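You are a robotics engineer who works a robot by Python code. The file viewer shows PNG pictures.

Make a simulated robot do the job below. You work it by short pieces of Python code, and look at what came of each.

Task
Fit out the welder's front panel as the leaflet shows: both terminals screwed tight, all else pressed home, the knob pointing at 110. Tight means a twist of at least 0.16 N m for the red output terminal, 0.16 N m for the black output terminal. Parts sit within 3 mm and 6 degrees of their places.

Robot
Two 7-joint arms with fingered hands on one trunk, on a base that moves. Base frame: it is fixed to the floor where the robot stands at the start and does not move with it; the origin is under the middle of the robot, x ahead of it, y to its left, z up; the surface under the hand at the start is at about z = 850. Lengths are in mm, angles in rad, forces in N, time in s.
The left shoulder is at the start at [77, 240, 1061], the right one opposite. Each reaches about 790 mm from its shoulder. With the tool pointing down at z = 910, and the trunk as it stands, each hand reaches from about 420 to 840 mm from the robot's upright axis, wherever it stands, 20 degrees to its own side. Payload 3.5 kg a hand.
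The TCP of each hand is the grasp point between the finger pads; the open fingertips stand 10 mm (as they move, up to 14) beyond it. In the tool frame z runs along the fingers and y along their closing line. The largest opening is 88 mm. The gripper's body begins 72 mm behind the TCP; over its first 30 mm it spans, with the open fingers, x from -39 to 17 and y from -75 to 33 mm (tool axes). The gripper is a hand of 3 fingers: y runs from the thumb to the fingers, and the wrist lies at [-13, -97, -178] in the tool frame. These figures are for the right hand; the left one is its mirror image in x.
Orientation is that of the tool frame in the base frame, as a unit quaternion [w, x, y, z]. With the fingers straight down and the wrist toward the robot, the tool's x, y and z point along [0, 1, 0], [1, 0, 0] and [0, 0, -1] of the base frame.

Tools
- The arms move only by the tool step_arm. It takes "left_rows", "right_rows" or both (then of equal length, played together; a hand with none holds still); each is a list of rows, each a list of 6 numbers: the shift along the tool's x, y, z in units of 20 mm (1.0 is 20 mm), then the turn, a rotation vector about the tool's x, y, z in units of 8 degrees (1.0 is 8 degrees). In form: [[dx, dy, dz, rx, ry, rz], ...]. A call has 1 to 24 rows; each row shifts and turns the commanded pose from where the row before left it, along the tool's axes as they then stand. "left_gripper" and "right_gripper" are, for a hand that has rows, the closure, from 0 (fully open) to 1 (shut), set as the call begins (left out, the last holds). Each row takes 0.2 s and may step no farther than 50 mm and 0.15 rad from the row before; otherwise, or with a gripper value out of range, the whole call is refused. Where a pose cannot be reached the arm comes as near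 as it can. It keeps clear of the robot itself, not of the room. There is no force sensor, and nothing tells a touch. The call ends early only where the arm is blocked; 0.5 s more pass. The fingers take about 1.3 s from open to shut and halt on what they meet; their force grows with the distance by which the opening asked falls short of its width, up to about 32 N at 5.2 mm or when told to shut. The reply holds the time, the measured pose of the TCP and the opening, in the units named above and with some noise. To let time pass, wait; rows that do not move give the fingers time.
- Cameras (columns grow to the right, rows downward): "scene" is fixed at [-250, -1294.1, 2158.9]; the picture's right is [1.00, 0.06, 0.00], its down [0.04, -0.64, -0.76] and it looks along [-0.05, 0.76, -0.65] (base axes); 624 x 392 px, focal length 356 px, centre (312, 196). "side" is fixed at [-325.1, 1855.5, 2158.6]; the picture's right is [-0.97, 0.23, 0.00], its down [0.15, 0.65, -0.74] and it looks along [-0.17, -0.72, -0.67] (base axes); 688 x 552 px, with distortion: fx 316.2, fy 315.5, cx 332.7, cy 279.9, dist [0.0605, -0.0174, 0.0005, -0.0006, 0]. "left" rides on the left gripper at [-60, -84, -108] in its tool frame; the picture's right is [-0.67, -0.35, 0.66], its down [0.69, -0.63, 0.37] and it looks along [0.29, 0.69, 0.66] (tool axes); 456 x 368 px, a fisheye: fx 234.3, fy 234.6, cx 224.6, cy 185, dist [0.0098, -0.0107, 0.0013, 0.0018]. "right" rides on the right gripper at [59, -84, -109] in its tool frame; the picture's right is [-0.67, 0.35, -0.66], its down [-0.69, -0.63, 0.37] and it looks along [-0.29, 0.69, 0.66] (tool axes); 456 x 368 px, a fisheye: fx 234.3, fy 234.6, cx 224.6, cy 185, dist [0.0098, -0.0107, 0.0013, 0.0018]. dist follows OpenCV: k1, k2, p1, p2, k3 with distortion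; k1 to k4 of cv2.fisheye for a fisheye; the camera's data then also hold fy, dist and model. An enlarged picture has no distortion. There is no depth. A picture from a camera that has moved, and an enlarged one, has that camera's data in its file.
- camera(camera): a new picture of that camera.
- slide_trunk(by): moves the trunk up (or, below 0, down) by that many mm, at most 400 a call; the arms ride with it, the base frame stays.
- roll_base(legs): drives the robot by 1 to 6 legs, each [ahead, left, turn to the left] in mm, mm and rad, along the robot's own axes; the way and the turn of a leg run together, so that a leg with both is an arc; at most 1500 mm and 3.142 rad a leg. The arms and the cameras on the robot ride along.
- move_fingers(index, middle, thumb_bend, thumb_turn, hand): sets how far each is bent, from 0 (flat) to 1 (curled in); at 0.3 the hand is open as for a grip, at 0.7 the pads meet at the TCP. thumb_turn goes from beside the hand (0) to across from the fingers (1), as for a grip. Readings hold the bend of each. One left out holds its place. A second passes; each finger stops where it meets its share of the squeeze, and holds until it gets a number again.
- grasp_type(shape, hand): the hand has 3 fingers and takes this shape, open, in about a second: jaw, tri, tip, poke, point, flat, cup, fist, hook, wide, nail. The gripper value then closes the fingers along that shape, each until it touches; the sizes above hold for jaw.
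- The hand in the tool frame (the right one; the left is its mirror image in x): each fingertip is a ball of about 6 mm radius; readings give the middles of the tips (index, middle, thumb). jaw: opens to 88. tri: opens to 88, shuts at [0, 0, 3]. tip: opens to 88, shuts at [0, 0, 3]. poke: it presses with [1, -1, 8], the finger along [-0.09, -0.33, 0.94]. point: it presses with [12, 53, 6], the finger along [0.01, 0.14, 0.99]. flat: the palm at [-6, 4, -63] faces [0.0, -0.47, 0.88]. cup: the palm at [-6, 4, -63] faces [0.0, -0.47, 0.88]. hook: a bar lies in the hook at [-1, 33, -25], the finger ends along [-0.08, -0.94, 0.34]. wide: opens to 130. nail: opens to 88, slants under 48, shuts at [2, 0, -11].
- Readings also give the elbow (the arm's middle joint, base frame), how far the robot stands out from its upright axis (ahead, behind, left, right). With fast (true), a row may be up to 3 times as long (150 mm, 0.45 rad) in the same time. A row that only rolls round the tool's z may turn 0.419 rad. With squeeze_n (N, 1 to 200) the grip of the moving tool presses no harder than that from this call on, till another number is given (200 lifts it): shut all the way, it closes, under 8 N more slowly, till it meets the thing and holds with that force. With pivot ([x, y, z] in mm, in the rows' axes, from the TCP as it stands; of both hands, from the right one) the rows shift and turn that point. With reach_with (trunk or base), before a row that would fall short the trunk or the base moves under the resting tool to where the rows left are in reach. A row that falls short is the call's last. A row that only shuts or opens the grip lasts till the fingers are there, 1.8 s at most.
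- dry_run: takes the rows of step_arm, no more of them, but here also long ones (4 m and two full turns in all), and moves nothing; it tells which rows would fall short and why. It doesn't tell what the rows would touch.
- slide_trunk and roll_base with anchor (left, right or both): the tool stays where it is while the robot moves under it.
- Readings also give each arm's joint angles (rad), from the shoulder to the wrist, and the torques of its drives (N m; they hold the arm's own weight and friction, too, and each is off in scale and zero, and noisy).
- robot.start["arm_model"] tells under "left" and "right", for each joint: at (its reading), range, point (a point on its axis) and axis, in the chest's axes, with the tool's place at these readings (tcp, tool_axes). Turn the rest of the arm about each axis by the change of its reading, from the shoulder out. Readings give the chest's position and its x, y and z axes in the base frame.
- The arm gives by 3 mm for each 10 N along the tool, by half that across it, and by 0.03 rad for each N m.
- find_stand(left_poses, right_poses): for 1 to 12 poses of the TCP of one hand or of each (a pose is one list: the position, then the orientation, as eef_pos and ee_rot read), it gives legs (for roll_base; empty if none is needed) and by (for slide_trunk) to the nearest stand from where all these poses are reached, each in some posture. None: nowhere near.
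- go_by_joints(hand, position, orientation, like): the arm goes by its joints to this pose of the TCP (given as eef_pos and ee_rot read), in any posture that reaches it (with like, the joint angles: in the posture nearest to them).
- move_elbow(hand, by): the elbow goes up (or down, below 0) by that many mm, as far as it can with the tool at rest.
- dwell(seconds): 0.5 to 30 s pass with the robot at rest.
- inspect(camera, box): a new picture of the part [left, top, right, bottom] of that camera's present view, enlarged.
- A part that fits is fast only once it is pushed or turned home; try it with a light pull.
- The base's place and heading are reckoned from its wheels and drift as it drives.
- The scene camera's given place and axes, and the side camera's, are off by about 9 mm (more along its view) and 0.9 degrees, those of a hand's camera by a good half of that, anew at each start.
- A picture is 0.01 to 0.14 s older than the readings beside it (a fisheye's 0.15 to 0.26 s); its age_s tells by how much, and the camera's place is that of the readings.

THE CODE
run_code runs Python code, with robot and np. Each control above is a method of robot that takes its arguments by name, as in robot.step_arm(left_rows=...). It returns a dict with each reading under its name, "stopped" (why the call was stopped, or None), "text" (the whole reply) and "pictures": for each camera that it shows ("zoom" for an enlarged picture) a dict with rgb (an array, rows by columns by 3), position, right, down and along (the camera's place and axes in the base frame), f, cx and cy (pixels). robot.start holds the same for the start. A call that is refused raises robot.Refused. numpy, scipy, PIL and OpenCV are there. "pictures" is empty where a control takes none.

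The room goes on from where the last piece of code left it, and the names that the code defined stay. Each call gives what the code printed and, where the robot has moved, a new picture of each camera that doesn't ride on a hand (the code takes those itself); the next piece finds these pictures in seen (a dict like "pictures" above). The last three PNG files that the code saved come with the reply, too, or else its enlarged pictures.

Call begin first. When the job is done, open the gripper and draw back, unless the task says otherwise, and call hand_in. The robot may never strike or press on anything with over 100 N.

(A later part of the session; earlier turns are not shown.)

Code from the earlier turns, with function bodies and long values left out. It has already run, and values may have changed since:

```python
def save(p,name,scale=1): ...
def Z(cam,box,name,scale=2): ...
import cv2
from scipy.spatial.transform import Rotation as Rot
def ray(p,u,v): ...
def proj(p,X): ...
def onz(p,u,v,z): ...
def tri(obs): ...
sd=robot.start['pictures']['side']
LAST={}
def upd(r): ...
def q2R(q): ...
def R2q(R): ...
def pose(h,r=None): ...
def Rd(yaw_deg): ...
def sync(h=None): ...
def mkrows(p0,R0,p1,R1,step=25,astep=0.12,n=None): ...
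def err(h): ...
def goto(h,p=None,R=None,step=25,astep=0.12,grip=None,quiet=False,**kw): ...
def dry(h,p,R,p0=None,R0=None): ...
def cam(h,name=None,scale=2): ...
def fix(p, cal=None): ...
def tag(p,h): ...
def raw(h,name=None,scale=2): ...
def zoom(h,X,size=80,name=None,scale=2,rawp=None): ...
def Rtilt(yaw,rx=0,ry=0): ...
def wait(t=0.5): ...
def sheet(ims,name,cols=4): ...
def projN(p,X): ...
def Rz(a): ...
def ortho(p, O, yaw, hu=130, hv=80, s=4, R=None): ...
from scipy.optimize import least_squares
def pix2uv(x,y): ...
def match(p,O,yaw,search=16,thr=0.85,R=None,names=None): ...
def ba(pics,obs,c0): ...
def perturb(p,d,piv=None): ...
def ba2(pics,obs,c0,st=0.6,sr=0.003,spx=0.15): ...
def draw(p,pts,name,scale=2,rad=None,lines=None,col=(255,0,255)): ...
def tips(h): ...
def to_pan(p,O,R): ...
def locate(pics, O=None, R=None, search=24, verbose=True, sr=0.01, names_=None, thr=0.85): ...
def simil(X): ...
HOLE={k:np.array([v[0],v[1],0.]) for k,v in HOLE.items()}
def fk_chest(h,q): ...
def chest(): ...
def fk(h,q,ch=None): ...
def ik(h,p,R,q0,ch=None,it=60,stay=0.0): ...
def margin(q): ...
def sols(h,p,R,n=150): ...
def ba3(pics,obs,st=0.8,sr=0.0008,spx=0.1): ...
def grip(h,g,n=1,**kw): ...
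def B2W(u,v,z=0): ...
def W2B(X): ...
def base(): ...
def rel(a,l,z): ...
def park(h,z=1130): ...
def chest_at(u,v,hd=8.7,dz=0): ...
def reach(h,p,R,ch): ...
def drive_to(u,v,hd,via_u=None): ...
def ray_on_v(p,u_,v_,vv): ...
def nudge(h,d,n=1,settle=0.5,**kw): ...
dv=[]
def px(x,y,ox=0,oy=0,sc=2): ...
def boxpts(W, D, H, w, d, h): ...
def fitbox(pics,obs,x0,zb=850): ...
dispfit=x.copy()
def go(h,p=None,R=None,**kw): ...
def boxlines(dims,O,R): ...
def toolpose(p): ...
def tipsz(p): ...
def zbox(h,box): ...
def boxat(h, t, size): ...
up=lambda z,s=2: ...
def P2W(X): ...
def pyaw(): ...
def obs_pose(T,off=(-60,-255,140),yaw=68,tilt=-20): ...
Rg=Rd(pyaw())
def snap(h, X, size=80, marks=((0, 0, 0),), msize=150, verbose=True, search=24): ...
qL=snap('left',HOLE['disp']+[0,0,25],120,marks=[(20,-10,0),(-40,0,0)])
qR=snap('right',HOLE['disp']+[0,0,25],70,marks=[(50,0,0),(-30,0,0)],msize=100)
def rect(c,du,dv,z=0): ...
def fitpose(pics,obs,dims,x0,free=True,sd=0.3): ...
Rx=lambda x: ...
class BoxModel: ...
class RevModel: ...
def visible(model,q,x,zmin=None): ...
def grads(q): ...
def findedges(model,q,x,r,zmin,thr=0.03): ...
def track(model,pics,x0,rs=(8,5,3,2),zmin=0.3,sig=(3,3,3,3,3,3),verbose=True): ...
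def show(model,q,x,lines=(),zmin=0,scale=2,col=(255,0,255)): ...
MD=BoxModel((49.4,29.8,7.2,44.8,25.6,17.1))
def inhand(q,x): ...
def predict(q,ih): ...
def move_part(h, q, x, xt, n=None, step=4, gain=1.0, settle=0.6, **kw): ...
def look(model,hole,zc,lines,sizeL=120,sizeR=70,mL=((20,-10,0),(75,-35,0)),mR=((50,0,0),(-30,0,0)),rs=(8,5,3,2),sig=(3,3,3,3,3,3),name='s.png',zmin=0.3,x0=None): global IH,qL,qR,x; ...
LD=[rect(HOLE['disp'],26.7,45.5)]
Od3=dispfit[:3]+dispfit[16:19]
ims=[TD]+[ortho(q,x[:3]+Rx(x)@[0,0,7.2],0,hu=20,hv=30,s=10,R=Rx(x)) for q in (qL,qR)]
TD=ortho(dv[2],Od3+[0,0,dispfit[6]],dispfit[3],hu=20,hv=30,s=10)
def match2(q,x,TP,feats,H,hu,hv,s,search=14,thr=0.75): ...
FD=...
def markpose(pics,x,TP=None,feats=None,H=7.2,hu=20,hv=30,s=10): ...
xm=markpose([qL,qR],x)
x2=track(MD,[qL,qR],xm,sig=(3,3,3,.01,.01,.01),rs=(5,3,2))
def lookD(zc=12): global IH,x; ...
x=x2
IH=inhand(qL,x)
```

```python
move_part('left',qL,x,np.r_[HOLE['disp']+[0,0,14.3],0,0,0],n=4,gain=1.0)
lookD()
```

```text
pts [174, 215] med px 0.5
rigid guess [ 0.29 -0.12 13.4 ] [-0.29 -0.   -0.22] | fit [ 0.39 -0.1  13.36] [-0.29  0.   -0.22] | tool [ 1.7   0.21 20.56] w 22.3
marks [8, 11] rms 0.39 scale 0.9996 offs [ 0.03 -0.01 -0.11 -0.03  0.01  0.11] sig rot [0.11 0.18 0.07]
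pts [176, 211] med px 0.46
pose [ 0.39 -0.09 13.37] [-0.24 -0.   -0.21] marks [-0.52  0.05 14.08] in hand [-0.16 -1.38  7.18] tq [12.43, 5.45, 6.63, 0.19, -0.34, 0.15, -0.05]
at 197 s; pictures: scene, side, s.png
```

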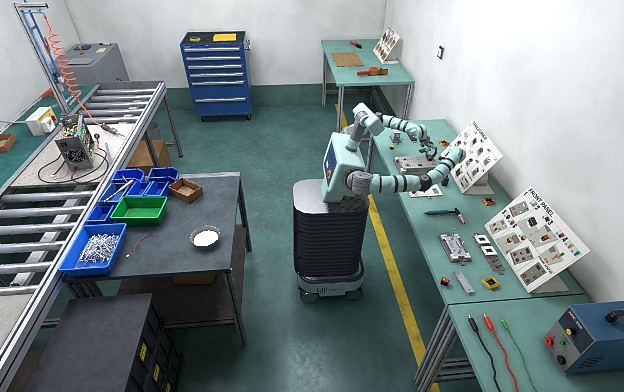

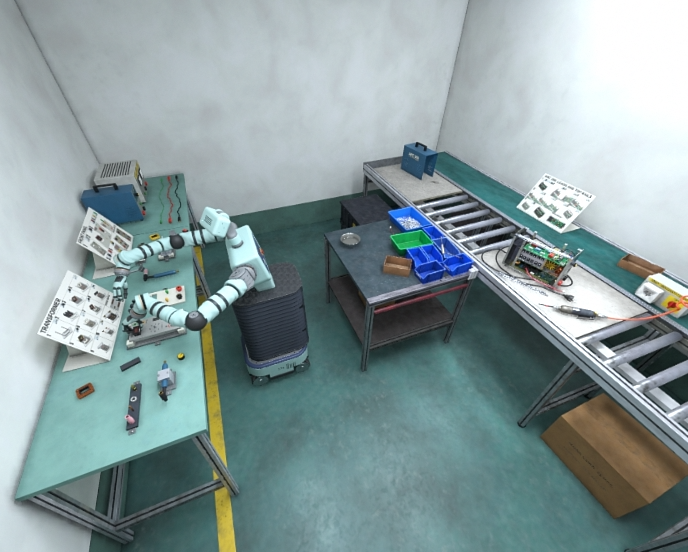

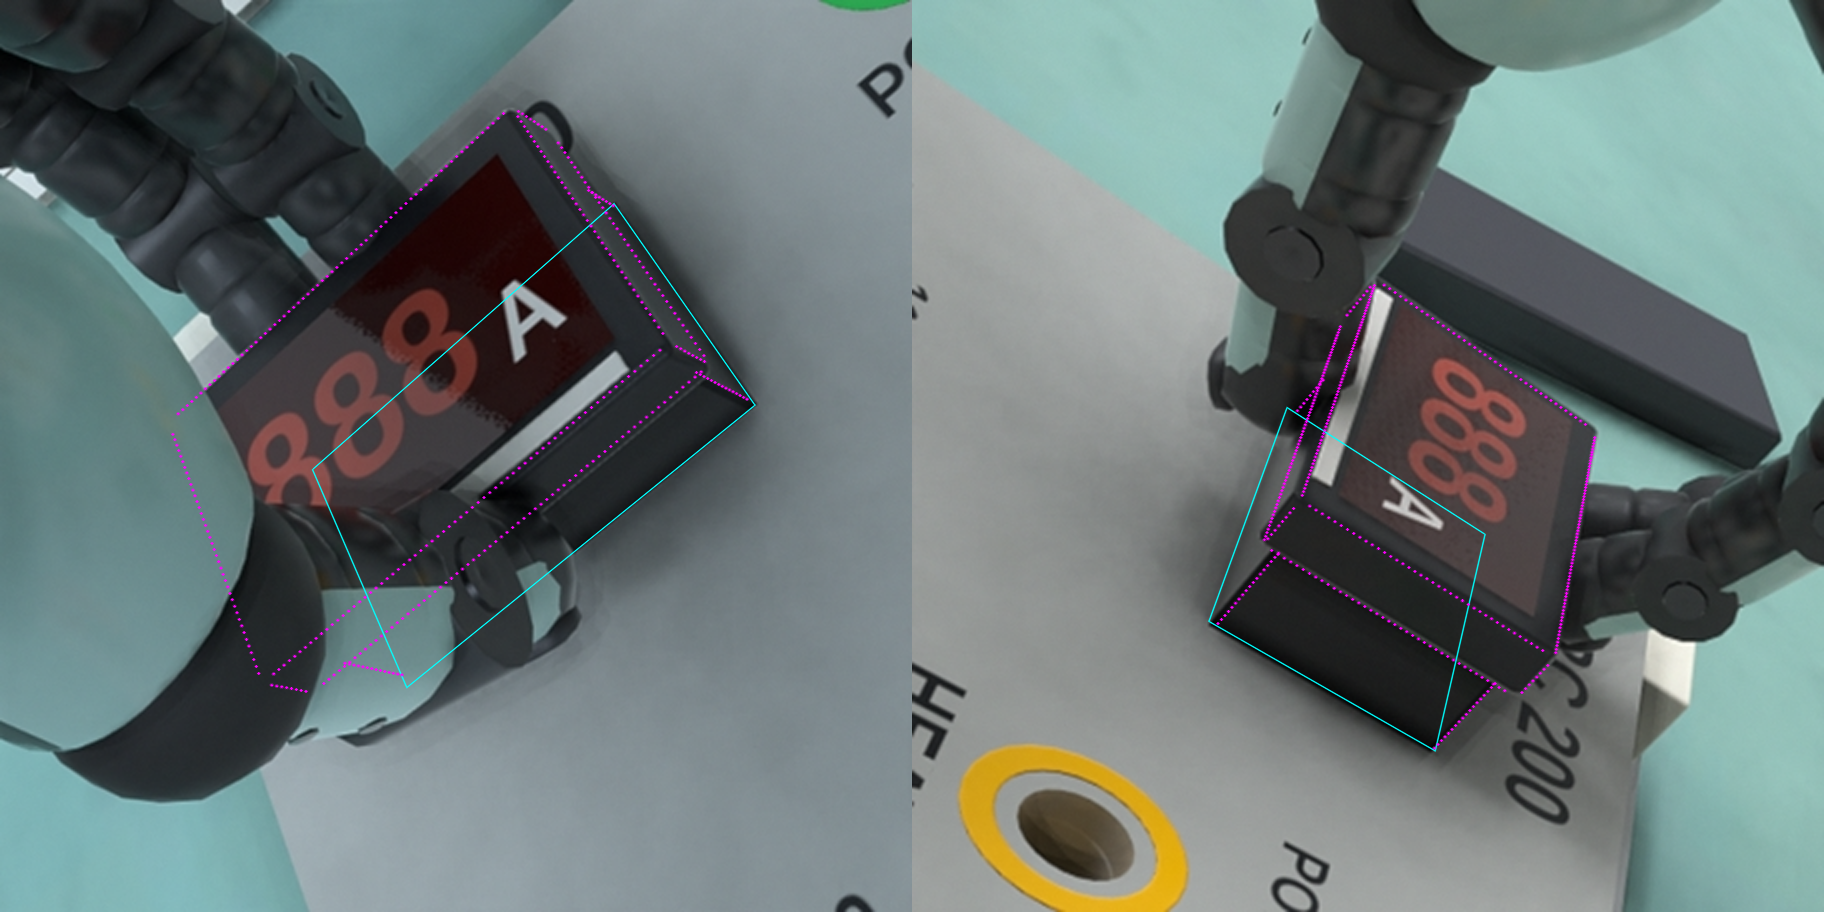

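```python
move_part('left',qL,x,np.r_[HOLE['disp']+[0.1,0,8.5],0,0,0],n=4,gain=1.0)
lookD(8)
move_part('left',qL,x,np.r_[HOLE['disp']+[0.1,0,4.0],0,0,0],n=4,gain=1.0)
lookD(6)
```

```text
pts [179, 228] med px 0.43
rigid guess [0.58 0.06 9.81] [0.2  0.07 0.26] | fit [0.31 0.05 9.99] [0.2  0.07 0.26] | tool [ 1.9   0.31 17.  ] w 22.3
marks [8, 11] rms 0.4 scale 0.9978 offs [ 0.01 -0.01 -0.05 -0.01  0.01  0.05] sig rot [0.12 0.18 0.07]
pts [183, 226] med px 0.31
pose [0.33 0.08 9.98] [0.4  0.11 0.26] marks [-0.51  0.11 10.66] in hand [-0.13 -1.63  7.02] tq [12.39, 5.66, 6.6, 0.25, -0.31, 0.14, -0.03]
pts [177, 232] med px 0.47
rigid guess [0.04 0.13 3.78] [-0.2  -0.19  0.23] | fit [0.34 0.1  3.7 ] [-0.2  -0.18  0.23] | tool [ 1.57  0.43 10.82] w 22.0
marks [8, 11] rms 0.41 scale 0.9981 offs [ 0.02 -0.01 -0.06 -0.02  0.01  0.06] sig rot [0.12 0.18 0.07]
pts [179, 226] med px 0.54
pose [0.29 0.04 3.79] [-0.45 -0.36  0.44] marks [-0.8   0.11  4.39] in hand [-0.23 -1.38  7.01] tq [12.42, 5.29, 6.61, 0.2, -0.35, 0.17, -0.05]
at 201 s; pictures: scene, side, s.png
```

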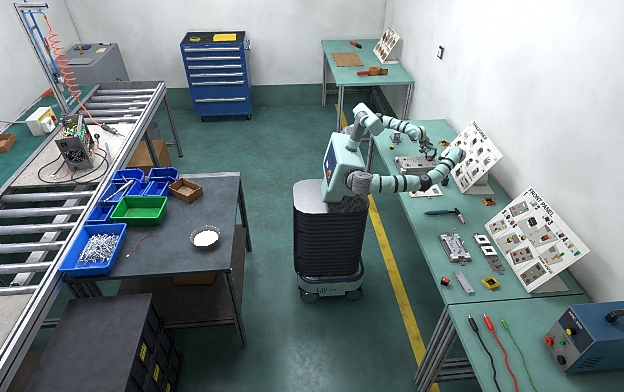

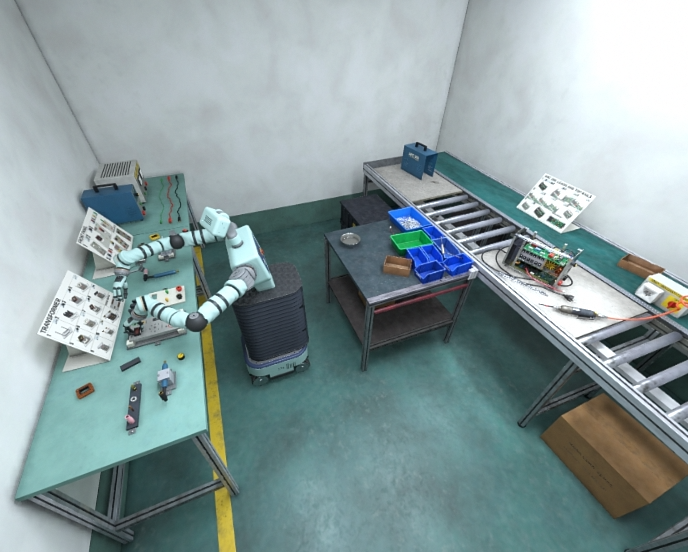

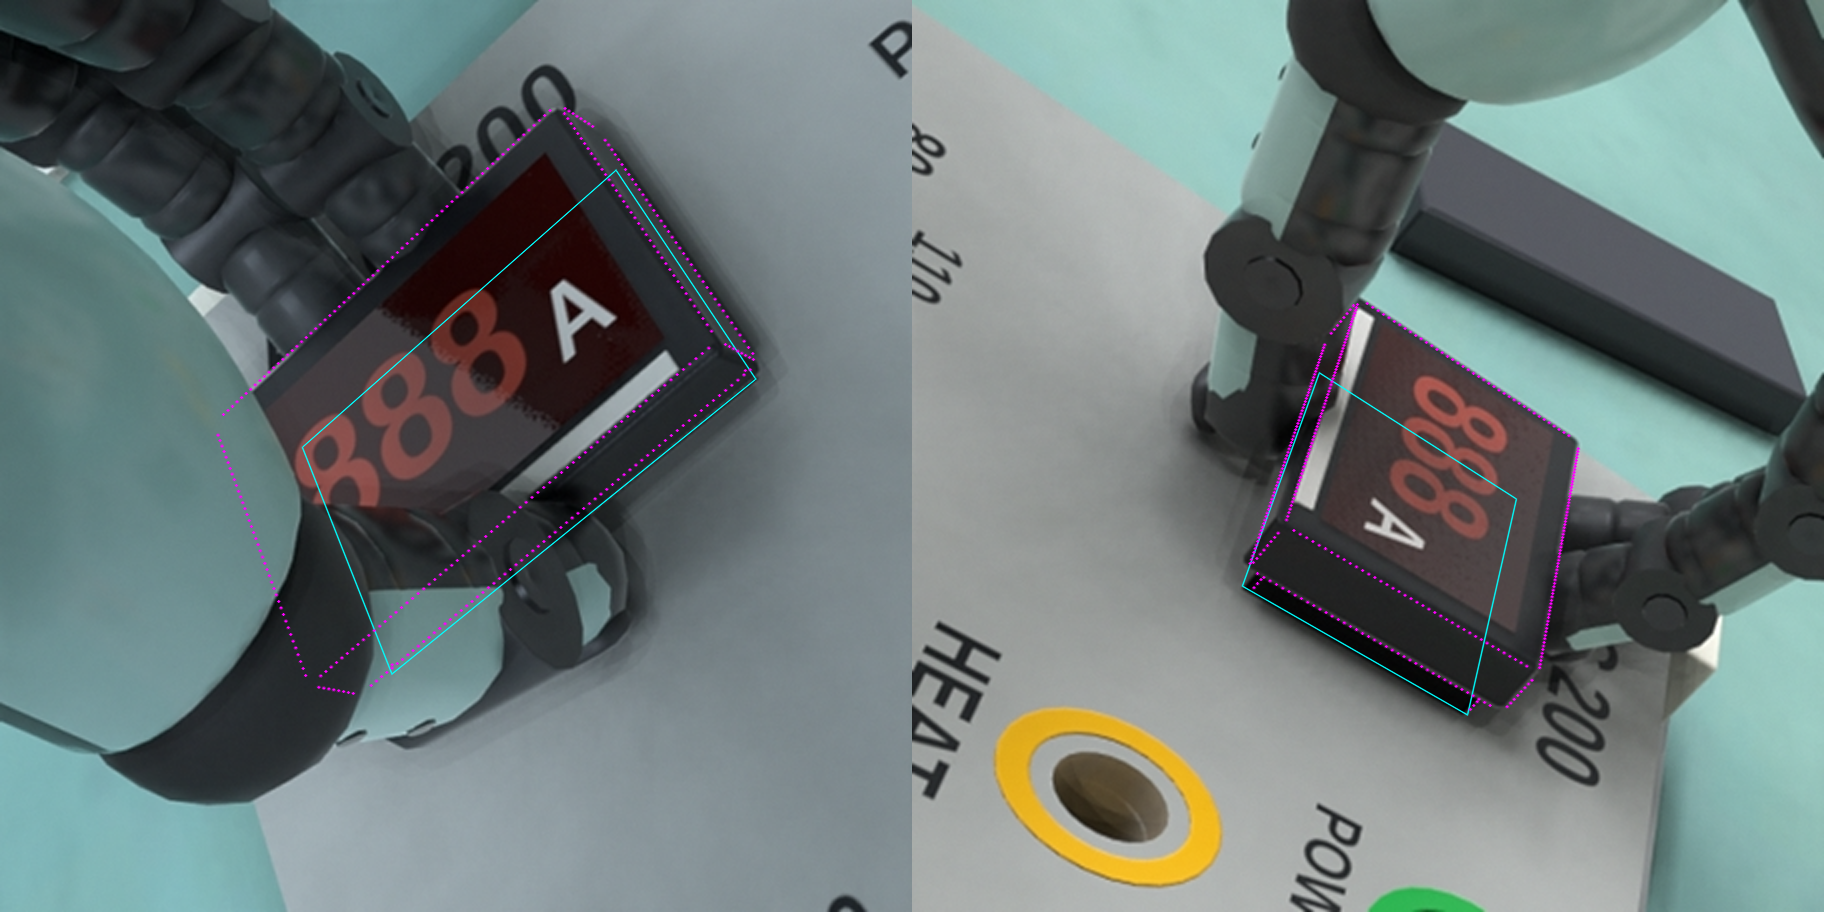

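```python
grip('left',0.48); wait(0.6); print(LAST['left_width'])
go('left',pose('left')[0]+[0,0,35],Rg,step=10); wait(0.5)
qL=snap('left',HOLE['disp']+[0,0,5],110,marks=((20,-10,0),(75,-35,0)),msize=120); qR=snap('right',HOLE['disp']+[0,0,5],70,marks=((50,0,0),(-30,0,0)),msize=100)
for z0 in (3.5,2,0.5):
    xm=markpose([qL,qR],np.r_[HOLE['disp']+[-0.8,0,z0+0.65],0,0,0]); print(xm[:3]-HOLE['disp'],xm[3:])
sheet([draw(q,[],None,lines=LD) for q in (qL,qR)],'s.png',2)
```

```text
45.1
left at [399.1 661.4 934.1] err [ 0.  -1.4 -0.9] [-0.17  0.15 -0.23] w 45.1
marks 14 rms 1.29 O [324.17 627.57 890.37] rot [-0.08 -0.06  9.57]
marks 29 rms 1.95 O [326.09 626.55 890.75] rot [ 0.03 -0.13  9.53]
marks [10, 2] rms 0.25 scale 0.997 offs [-0.01 -0.01 -0.02  0.01  0.01  0.02] sig rot [0.28 0.35 0.12]
[-0.32 -0.1   0.63] [ 0.11  0.05 -0.47]
marks [10, 0] rms 0.26 scale 1.0 offs [-0.  0. -0.  0.  0.  0.] sig rot [0.3  0.37 0.12]
[-0.06  0.1   0.08] [ 0.16  0.   -0.45]
marks [10, 11] rms 0.3 scale 0.9986 offs [-0.01 -0.01 -0.06  0.01  0.01  0.06] sig rot [0.13 0.18 0.06]
[-0.32 -0.09  0.62] [ 0.02  0.19 -0.48]
at 205 s; pictures: scene, side, s.png
```

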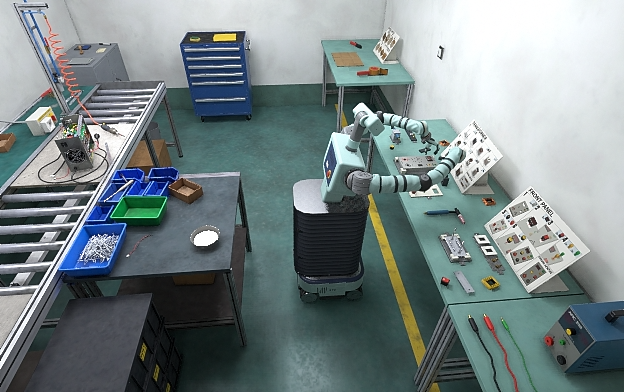

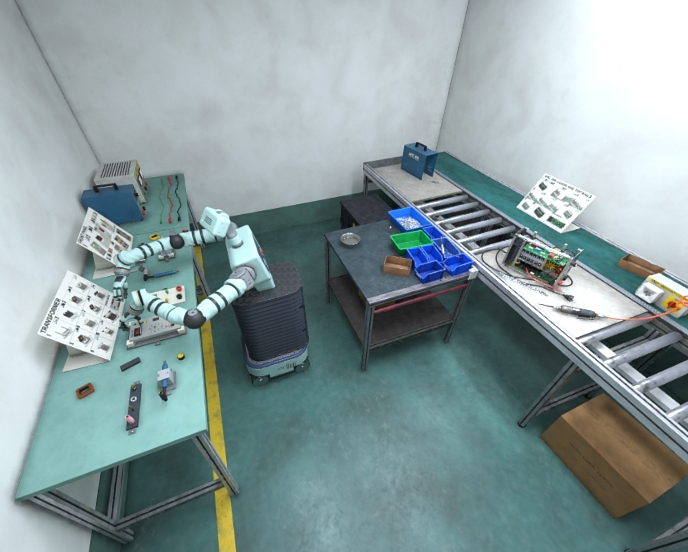

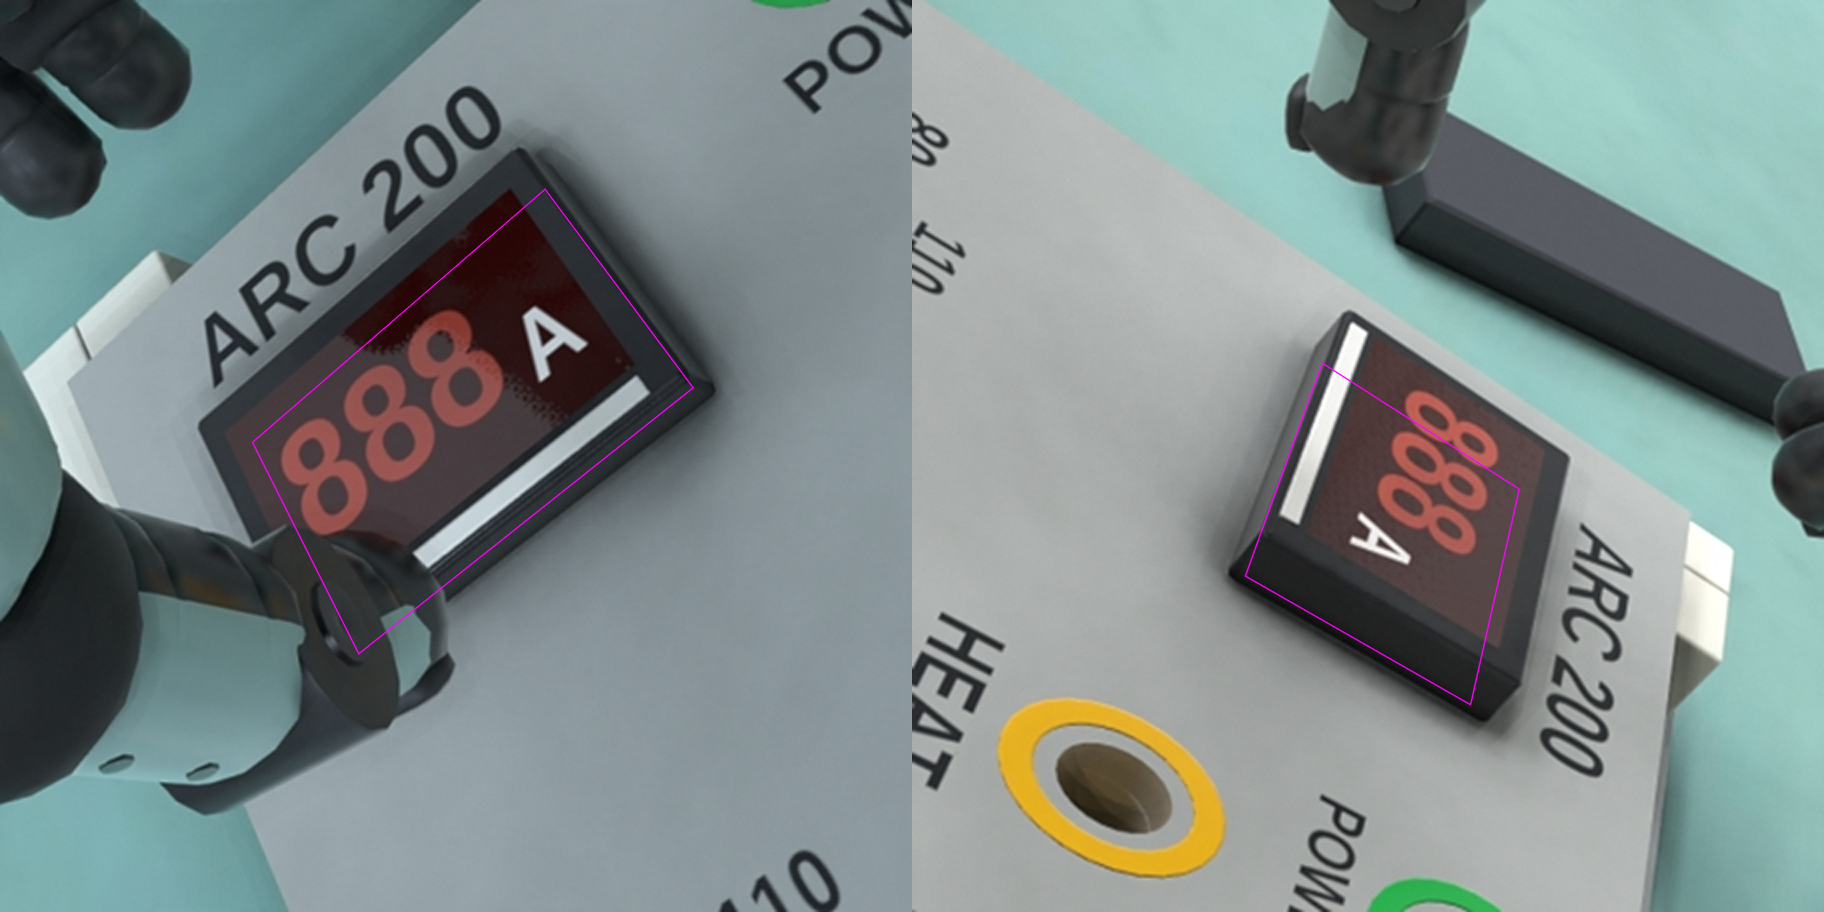

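```python
r=upd(robot.grasp_type(shape='poke',hand='left')); print(LAST['left_fingertips'],LAST['left_bend'],LAST['left_width'])
def toolp(h='left',marks=((20,-10,0),(75,-35,0))):
    q=snap(h,np.array(marks[0],float),120,marks=marks[1:],msize=120,verbose=False); return q
def servo(h,X,R=None,tol=0.6,n=3,marks=((20,-10,0),(75,-35,0)),step=10):
    # TCP to X (panel frame) by the hand's own camera
    R=Rd(0) if R is None else R
    for i in range(n+1):
        q=toolp(h,marks); t,Rt=q['tool']; e=np.array(X)-t; ea=np.degrees(np.linalg.norm(Rot.from_matrix(R@Rt.T).as_rotvec()))
        if (np.linalg.norm(e)<tol and ea<0.8) or i==n: break
        upd(robot.step_arm(**{h+'_rows':mkrows(t,Rt,np.array(X,float),R,step=step)})); wait(0.5)
    sync(h); print('servo left over',e,round(ea,2)); return q
def torq(h,n=4):
    a=[]
    for i in range(n): wait(0.5); a.append(LAST[h+'_joint torques'])
    return np.mean(a,0)
def force(h,dt):
    # force that the hand puts on the world (base frame) from a change of the joint torques
    p,R,pts,axs=fk(h,LAST[h+'_joint angles']); J=np.cross(axs,p-pts)/1000; w=1/np.array([.4,.4,.25,.25,.08,.08,.06])
    return np.linalg.lstsq(J*w[:,None],dt*w,rcond=None)[0]
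def push(h,dz,n=1,settle=0.5):
    r=upd(robot.step_arm(**{h+'_rows':[[0,0,dz/20/n,0,0,0]]*n}))
    if settle: wait(settle)
    return r
q=servo('left',HOLE['disp']+[1,1,20])
qR=snap('right',HOLE['disp']+[0,0,15],70,marks=((50,0,0),(-30,0,0)),msize=100,verbose=False); ims=[up(qR,1.3)]
t0=torq('left'); tot=0
for i in range(6):
    push('left',1.5); tot+=1.5; t=toolp()['tool'][0]-HOLE['disp']; dt=torq('left',2)-t0
    print(tot,'tool',t,'F',force('left',dt),'dt',dt,LAST['left_bend'],LAST['left_fingertips'][0])
qR=snap('right',HOLE['disp']+[0,0,15],70,marks=((50,0,0),(-30,0,0)),msize=100,verbose=False); ims.append(up(qR,1.3))
sheet(ims,'s.png',2)
```

```text
[[-0.8, 5.7, 3.7], [8.1, -3.8, -37.0], [-10.2, 1.9, -32.2]] [0.67, 0.91, 1.0, 0.93] 0.2
servo left over [ 0.56  0.13 -0.23] 0.34
1.5 tool [ 0.81  0.68 18.47] F [ 0.16 -0.02 -0.22] dt [-0.07 -0.07 -0.08  0.05 -0.02  0.01 -0.01] [0.71, 0.93, 1.0, 1.0] [-2.9, 0.1, 2.1]
3.0 tool [ 1.12  0.54 17.19] F [-0.04  0.03 -0.06] dt [-0.11  0.11 -0.03  0.04 -0.    0.   -0.01] [0.71, 0.93, 1.0, 1.0] [-1.4, -1.9, 2.1]
4.5 tool [ 1.31  0.41 16.48] F [ 0.24 -0.41 -3.86] dt [-1.89 -0.87 -1.51  0.21  0.26 -0.04 -0.01] [0.71, 0.93, 1.0, 1.0] [-2.0, -0.3, 2.1]
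6.0 tool [ 0.64  0.15 17.28] F [ 1.91 -0.95 -8.34] dt [-3.85 -1.84 -3.01  0.    0.46  0.04 -0.02] [0.71, 0.93, 1.0, 1.0] [-2.9, 0.3, 1.9]
7.5 tool [-0.11 -0.07 17.19] F [  3.72  -0.27 -10.56] dt [-4.8  -1.88 -3.71 -0.51  0.3  -0.04 -0.03] [0.7, 0.93, 1.0, 1.0] [-2.4, 1.2, 2.9]
9.0 tool [-0.98 -0.46 17.7 ] F [  3.65   0.44 -13.39] dt [-6.35 -2.   -4.93 -0.77  0.4  -0.27 -0.06] [0.7, 0.93, 1.0, 1.0] [-2.4, 1.7, 2.1]
at 224 s; pictures: scene, side, s.png
```

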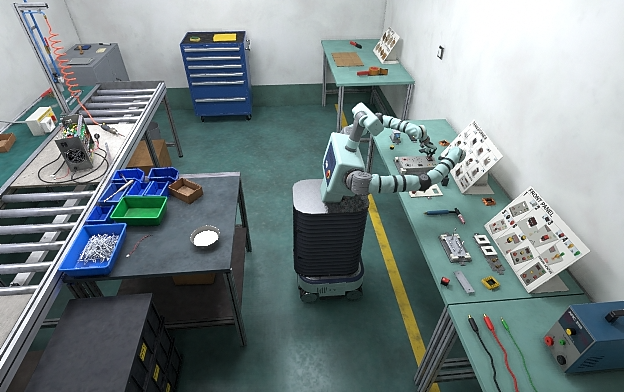

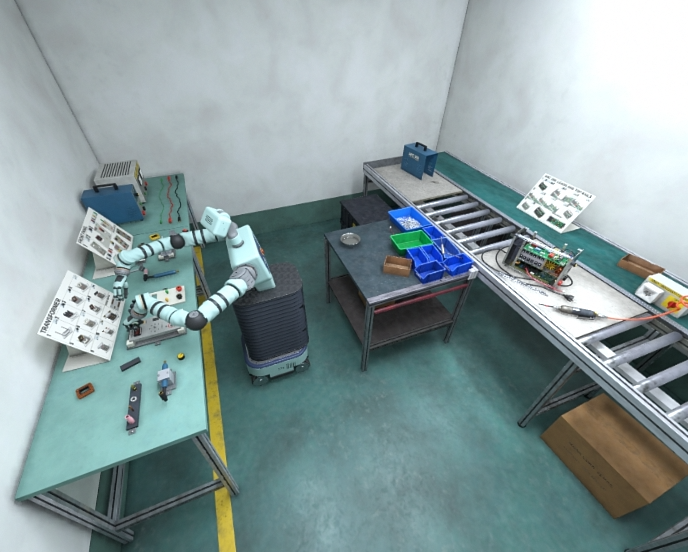

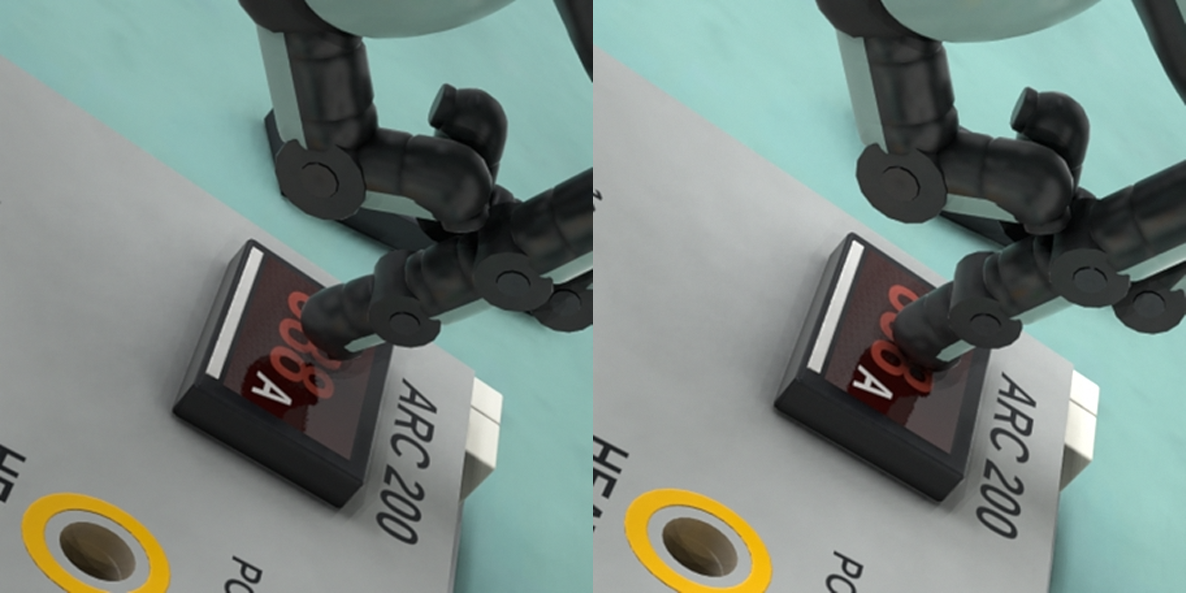

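```python
def press_to(h,Fmax,t0,dz=1.5,nmax=12,cb=None):
    tot=0
    for i in range(nmax):
        push(h,dz); tot+=dz; F=force(h,torq(h,1)-t0)
        print(round(tot,1),'F',F,LAST[h+'_bend'],LAST[h+'_fingertips'][0],pose(h)[0], cb() if cb else '')
        if LAST['stopped'] or -F[2]>=Fmax: break
    return tot
tot=9+press_to('left',27,t0,nmax=9)
qR=snap('right',HOLE['disp']+[0,0,15],70,marks=((50,0,0),(-30,0,0)),msize=100,verbose=False); ims=[up(qR,1.3)]
push('left',-tot-12,n=5); sync()
qL=snap('left',HOLE['disp']+[0,0,5],110,marks=((20,-10,0),(75,-35,0)),msize=120); qR=snap('right',HOLE['disp']+[0,0,5],70,marks=((50,0,0),(-30,0,0)),msize=100)
xm=markpose([qL,qR],np.r_[HOLE['disp']+[-0.4,0,0.65],0,0,0]); print(xm[:3]-HOLE['disp'],xm[3:])
sheet(ims+[up(qR,1.3),up(qL,1.3)],'s.png',3)
```

```text
1.5 F [  3.69   0.46 -13.24] [0.7, 0.93, 1.0, 1.0] [-2.4, 1.7, 2.1] [395.8 660.6 907.2] 
3.0 F [  2.78  -0.02 -17.11] [0.7, 0.93, 1.0, 1.0] [-2.4, 1.7, 2.1] [395.7 660.5 907.2] 
4.5 F [  2.11  -0.51 -20.62] [0.7, 0.93, 1.0, 1.0] [-1.5, 3.1, 3.2] [396.  660.6 907.1] 
6.0 F [  2.72   0.51 -22.04] [0.7, 0.93, 1.0, 1.0] [-1.8, 0.5, 2.4] [396.5 660.9 906.9] 
7.5 F [  2.12  -1.05 -24.49] [0.7, 0.93, 1.0, 1.0] [-1.8, 0.5, 2.4] [396.4 660.8 906.9] 
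9.0 F [  1.12   0.11 -27.66] [0.7, 0.93, 1.0, 1.0] [-1.8, 0.5, 2.4] [396.4 660.8 906.9] 
marks 11 rms 1.34 O [325.93 627.54 888.26] rot [-0.05 -0.05  9.57]
marks 29 rms 1.68 O [326.1  628.42 889.89] rot [ 0.05 -0.12  9.41]
marks [9, 11] rms 0.35 scale 0.999 offs [ 0.02 -0.   -0.01 -0.02  0.    0.01] sig rot [0.11 0.17 0.07]
[-0.55 -0.12  0.96] [-0.09  0.26 -0.51]
at 237 s; pictures: scene, side, s.png
```

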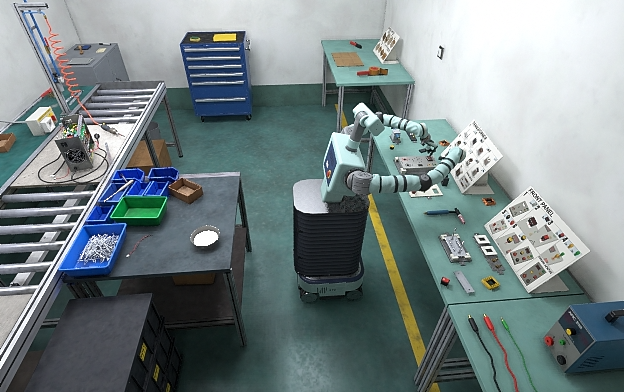

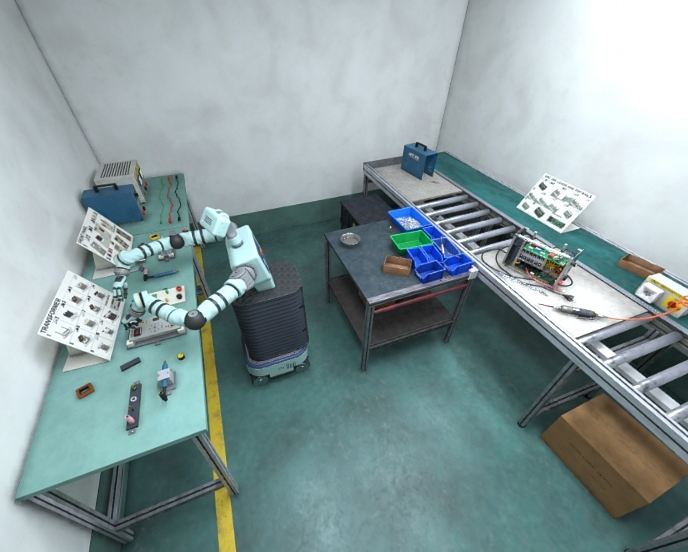

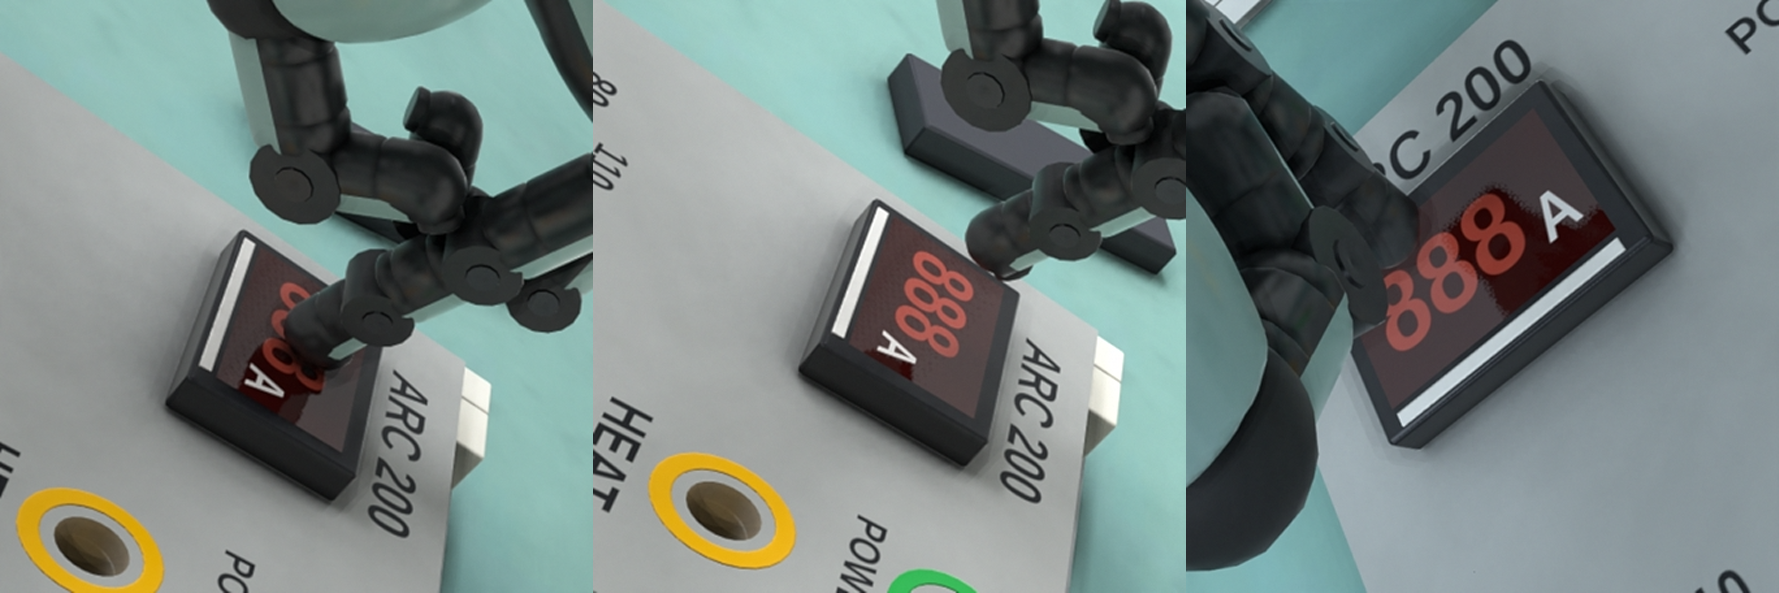

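```python
push('left',-12,n=2); r=upd(robot.grasp_type(shape='jaw',hand='left')); grip('left',0.5); wait(0.5)
q=servo('left',HOLE['disp']+[0,-1,22]); q=servo('left',HOLE['disp']+[0,-1,10.2],step=4)
t0=torq('left',2)
grip('left',1.0,squeeze_n=2.5); wait(1.0); print(LAST['left_width'],LAST['left_fingertips'])
def Rview(hole,zc=5,size=70): return snap('right',hole+[0,0,zc],size,marks=((50,0,0),(-30,0,0)),msize=100,verbose=False)
qa=Rview(HOLE['disp']); BXR=None
ims=[up(qa,1.3)]
for i in range(2):
    push('left',-1.5); print('F',force('left',torq('left',2)-t0),toolp()['tool'][0]-HOLE['disp'],LAST['left_width'])
    qb=Rview(HOLE['disp']); ims.append(up(qb,1.3))
    for qq in (qa,qb): 
        M=match2(qq,np.r_[HOLE['disp']+[-0.4,0,0.8],0,0,-0.5],TD,FD,7.2,20,30,10,search=40)
        print('  shift of marks px',np.mean([m[1]-projN(qq,HOLE['disp']+[-0.4,0,0.8]+m[0]) for m in M],0),len(M),'panel',qq['L'][0],np.degrees(Rot.from_matrix(qq['L'][1]).as_rotvec()))
sheet(ims,'s.png',3)
```

```text
servo left over [ 0.22 -0.5   0.14] 0.36
servo left over [-0.77  0.04  0.14] 0.33
28.6 [[-5.5, 19.1, 2.9], [9.3, 18.6, 3.1], [-0.6, -22.0, 2.0]]
F [0.21 0.07 4.37] [ 1.56 -1.29 10.95] 28.2
  shift of marks px [-0.41 -0.78] 11 panel [325.99 628.12 890.2 ] [ 0.02 -0.15  9.38]
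  shift of marks px [ 0.08 -0.37] 11 panel [325.85 628.51 889.93] [ 0.04 -0.14  9.41]
F [0.65 0.25 4.58] [ 1.78 -1.24 11.04] 28.2
  shift of marks px [-0.41 -0.78] 11 panel [325.99 628.12 890.2 ] [ 0.02 -0.15  9.38]
  shift of marks px [ 0.08 -0.39] 11 panel [325.87 628.45 890.27] [ 0.05 -0.28  9.39]
at 255 s; pictures: scene, side, s.png
```

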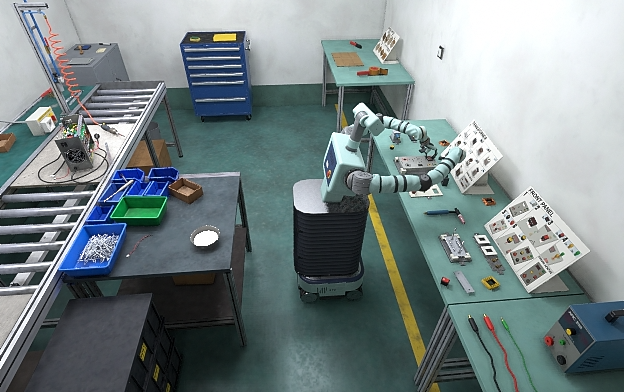

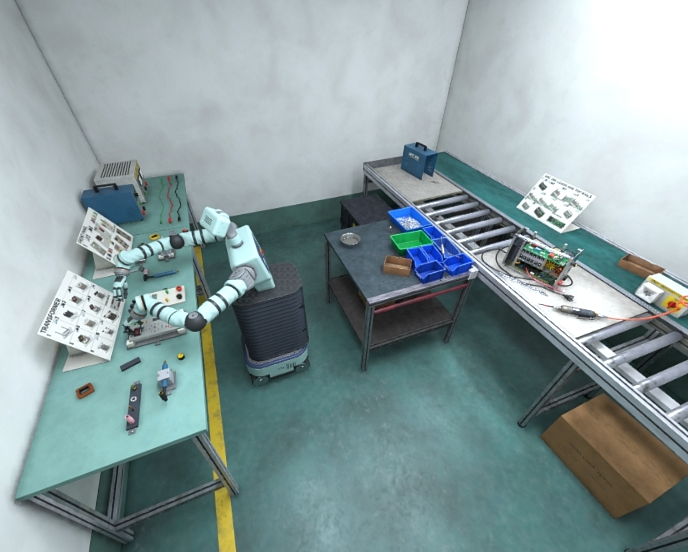

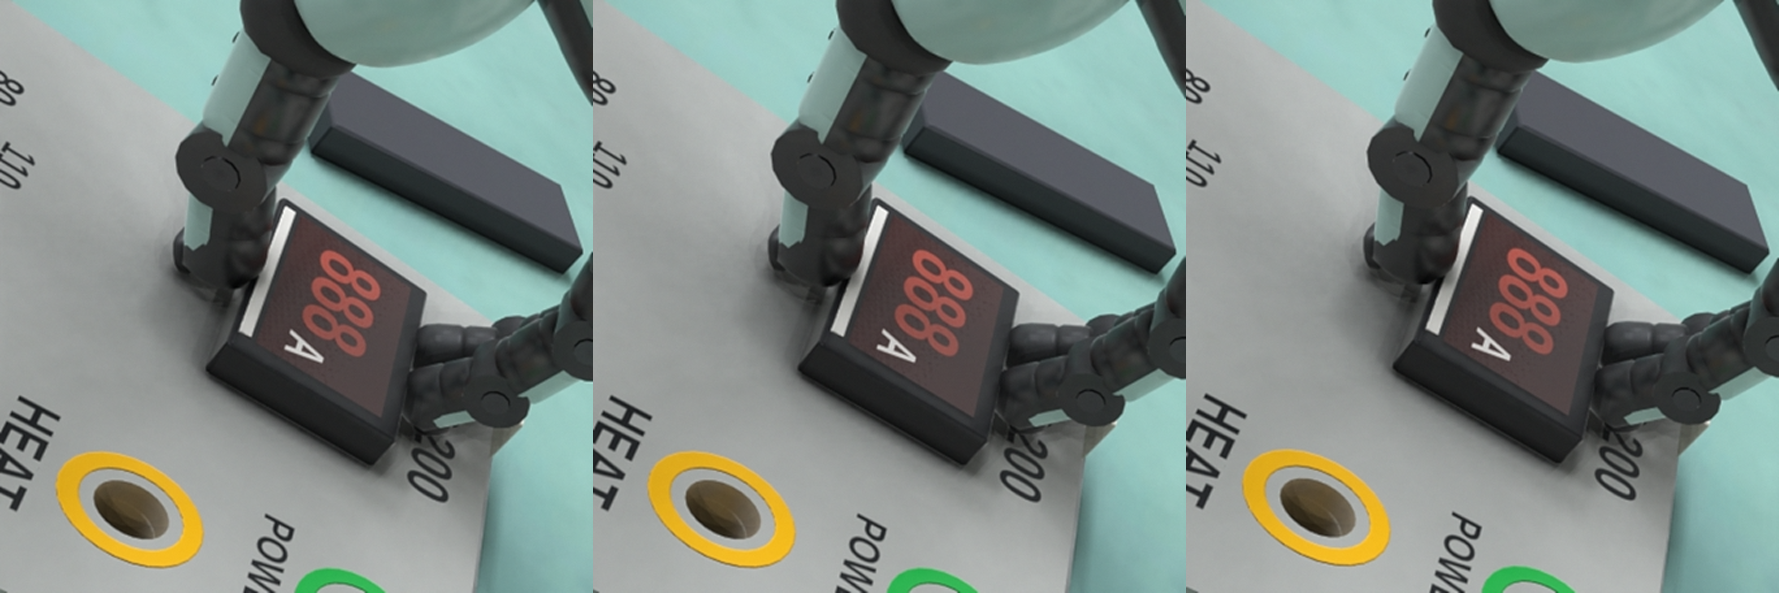

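```python
push('left',2.2,n=2); grip('left',0.48); wait(0.6)
push('left',-60,n=4); sync()
qb=Rview(HOLE['disp']); print(qb['L'][0],np.degrees(Rot.from_matrix(qb['L'][1]).as_rotvec()))
go('right',pose('right')[0]+B2W(-60,-40,80)); park('right'); park('left',1100)
print('wall right',W2B(onz(sd,250,228,0)),W2B(onz(sd,330,211,0)), 'table',W2B(onz(sd,327,302,0)),'box',W2B(onz(sd,346,232,0)))
```

```text
[325.75 628.32 890.16] [ 0.05 -0.14  9.42]
right at [ 410.3  456.  1071. ] err [-1.24 -1.08  0.6 ] [-0.12 -0.08 -0.13] w 17.1
right at [ 275.4  172.1 1131. ] err [-0.45 -5.21  1.  ] [0.32 0.05 0.15] w 17.1
    [2.253, 1.662, -1.304, 2.131, 2.272, -1.695, 1.361] [69.3, -116.6, 1214.8]
left at [ 203.2  630.6 1097.5] err [ 1.09 -0.76 -2.5 ] [ 0.32 -0.    0.21] w 44.4
    [1.833, 1.628, -0.899, 2.206, 2.204, -1.77, 1.473] [-69.3, 856.4, 1182.9]
wall right [ -329.35 -1590.85     0.  ] [-1396.81 -1613.11     0.  ] table [-757.23  -57.94    0.  ] box [-1395.41 -1075.24     0.  ]
at 267 s; pictures: scene, side, 649_zoom.png, 650_zoom.png, 651_zoom.png
```

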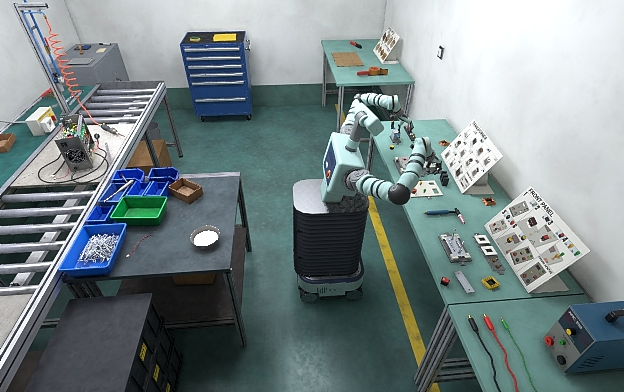

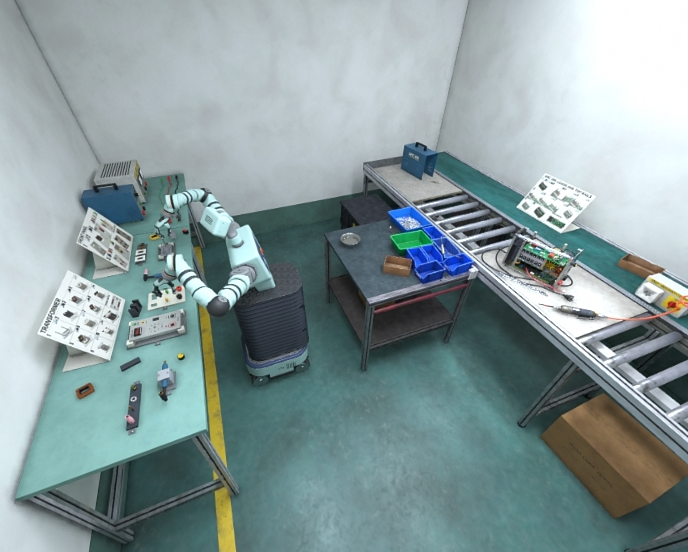

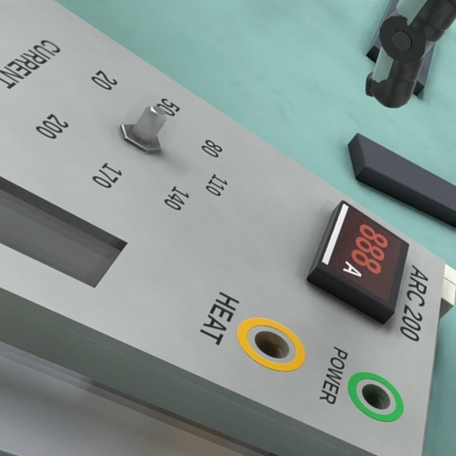

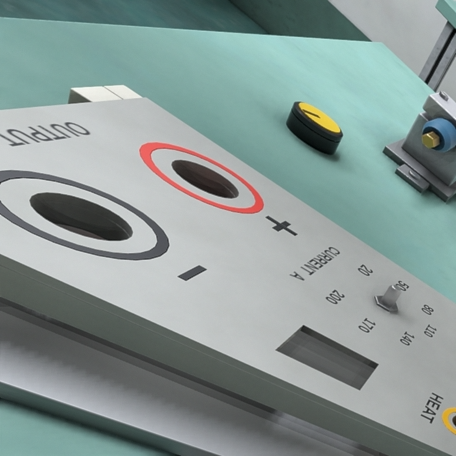

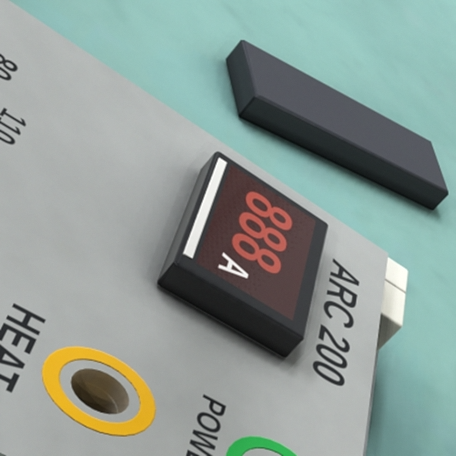

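```python
sync(); drive_to(-260,-470,8.7,via_u=-260)
rp=raw('left','l.png')
```

```text
base [-262.88 -459.83    0.  ] 9.11002894258009 errs [-0.8   1.92 -0.2 ] [ 1.92  1.16 -2.  ]
at 273 s; pictures: scene, side, l.png
```

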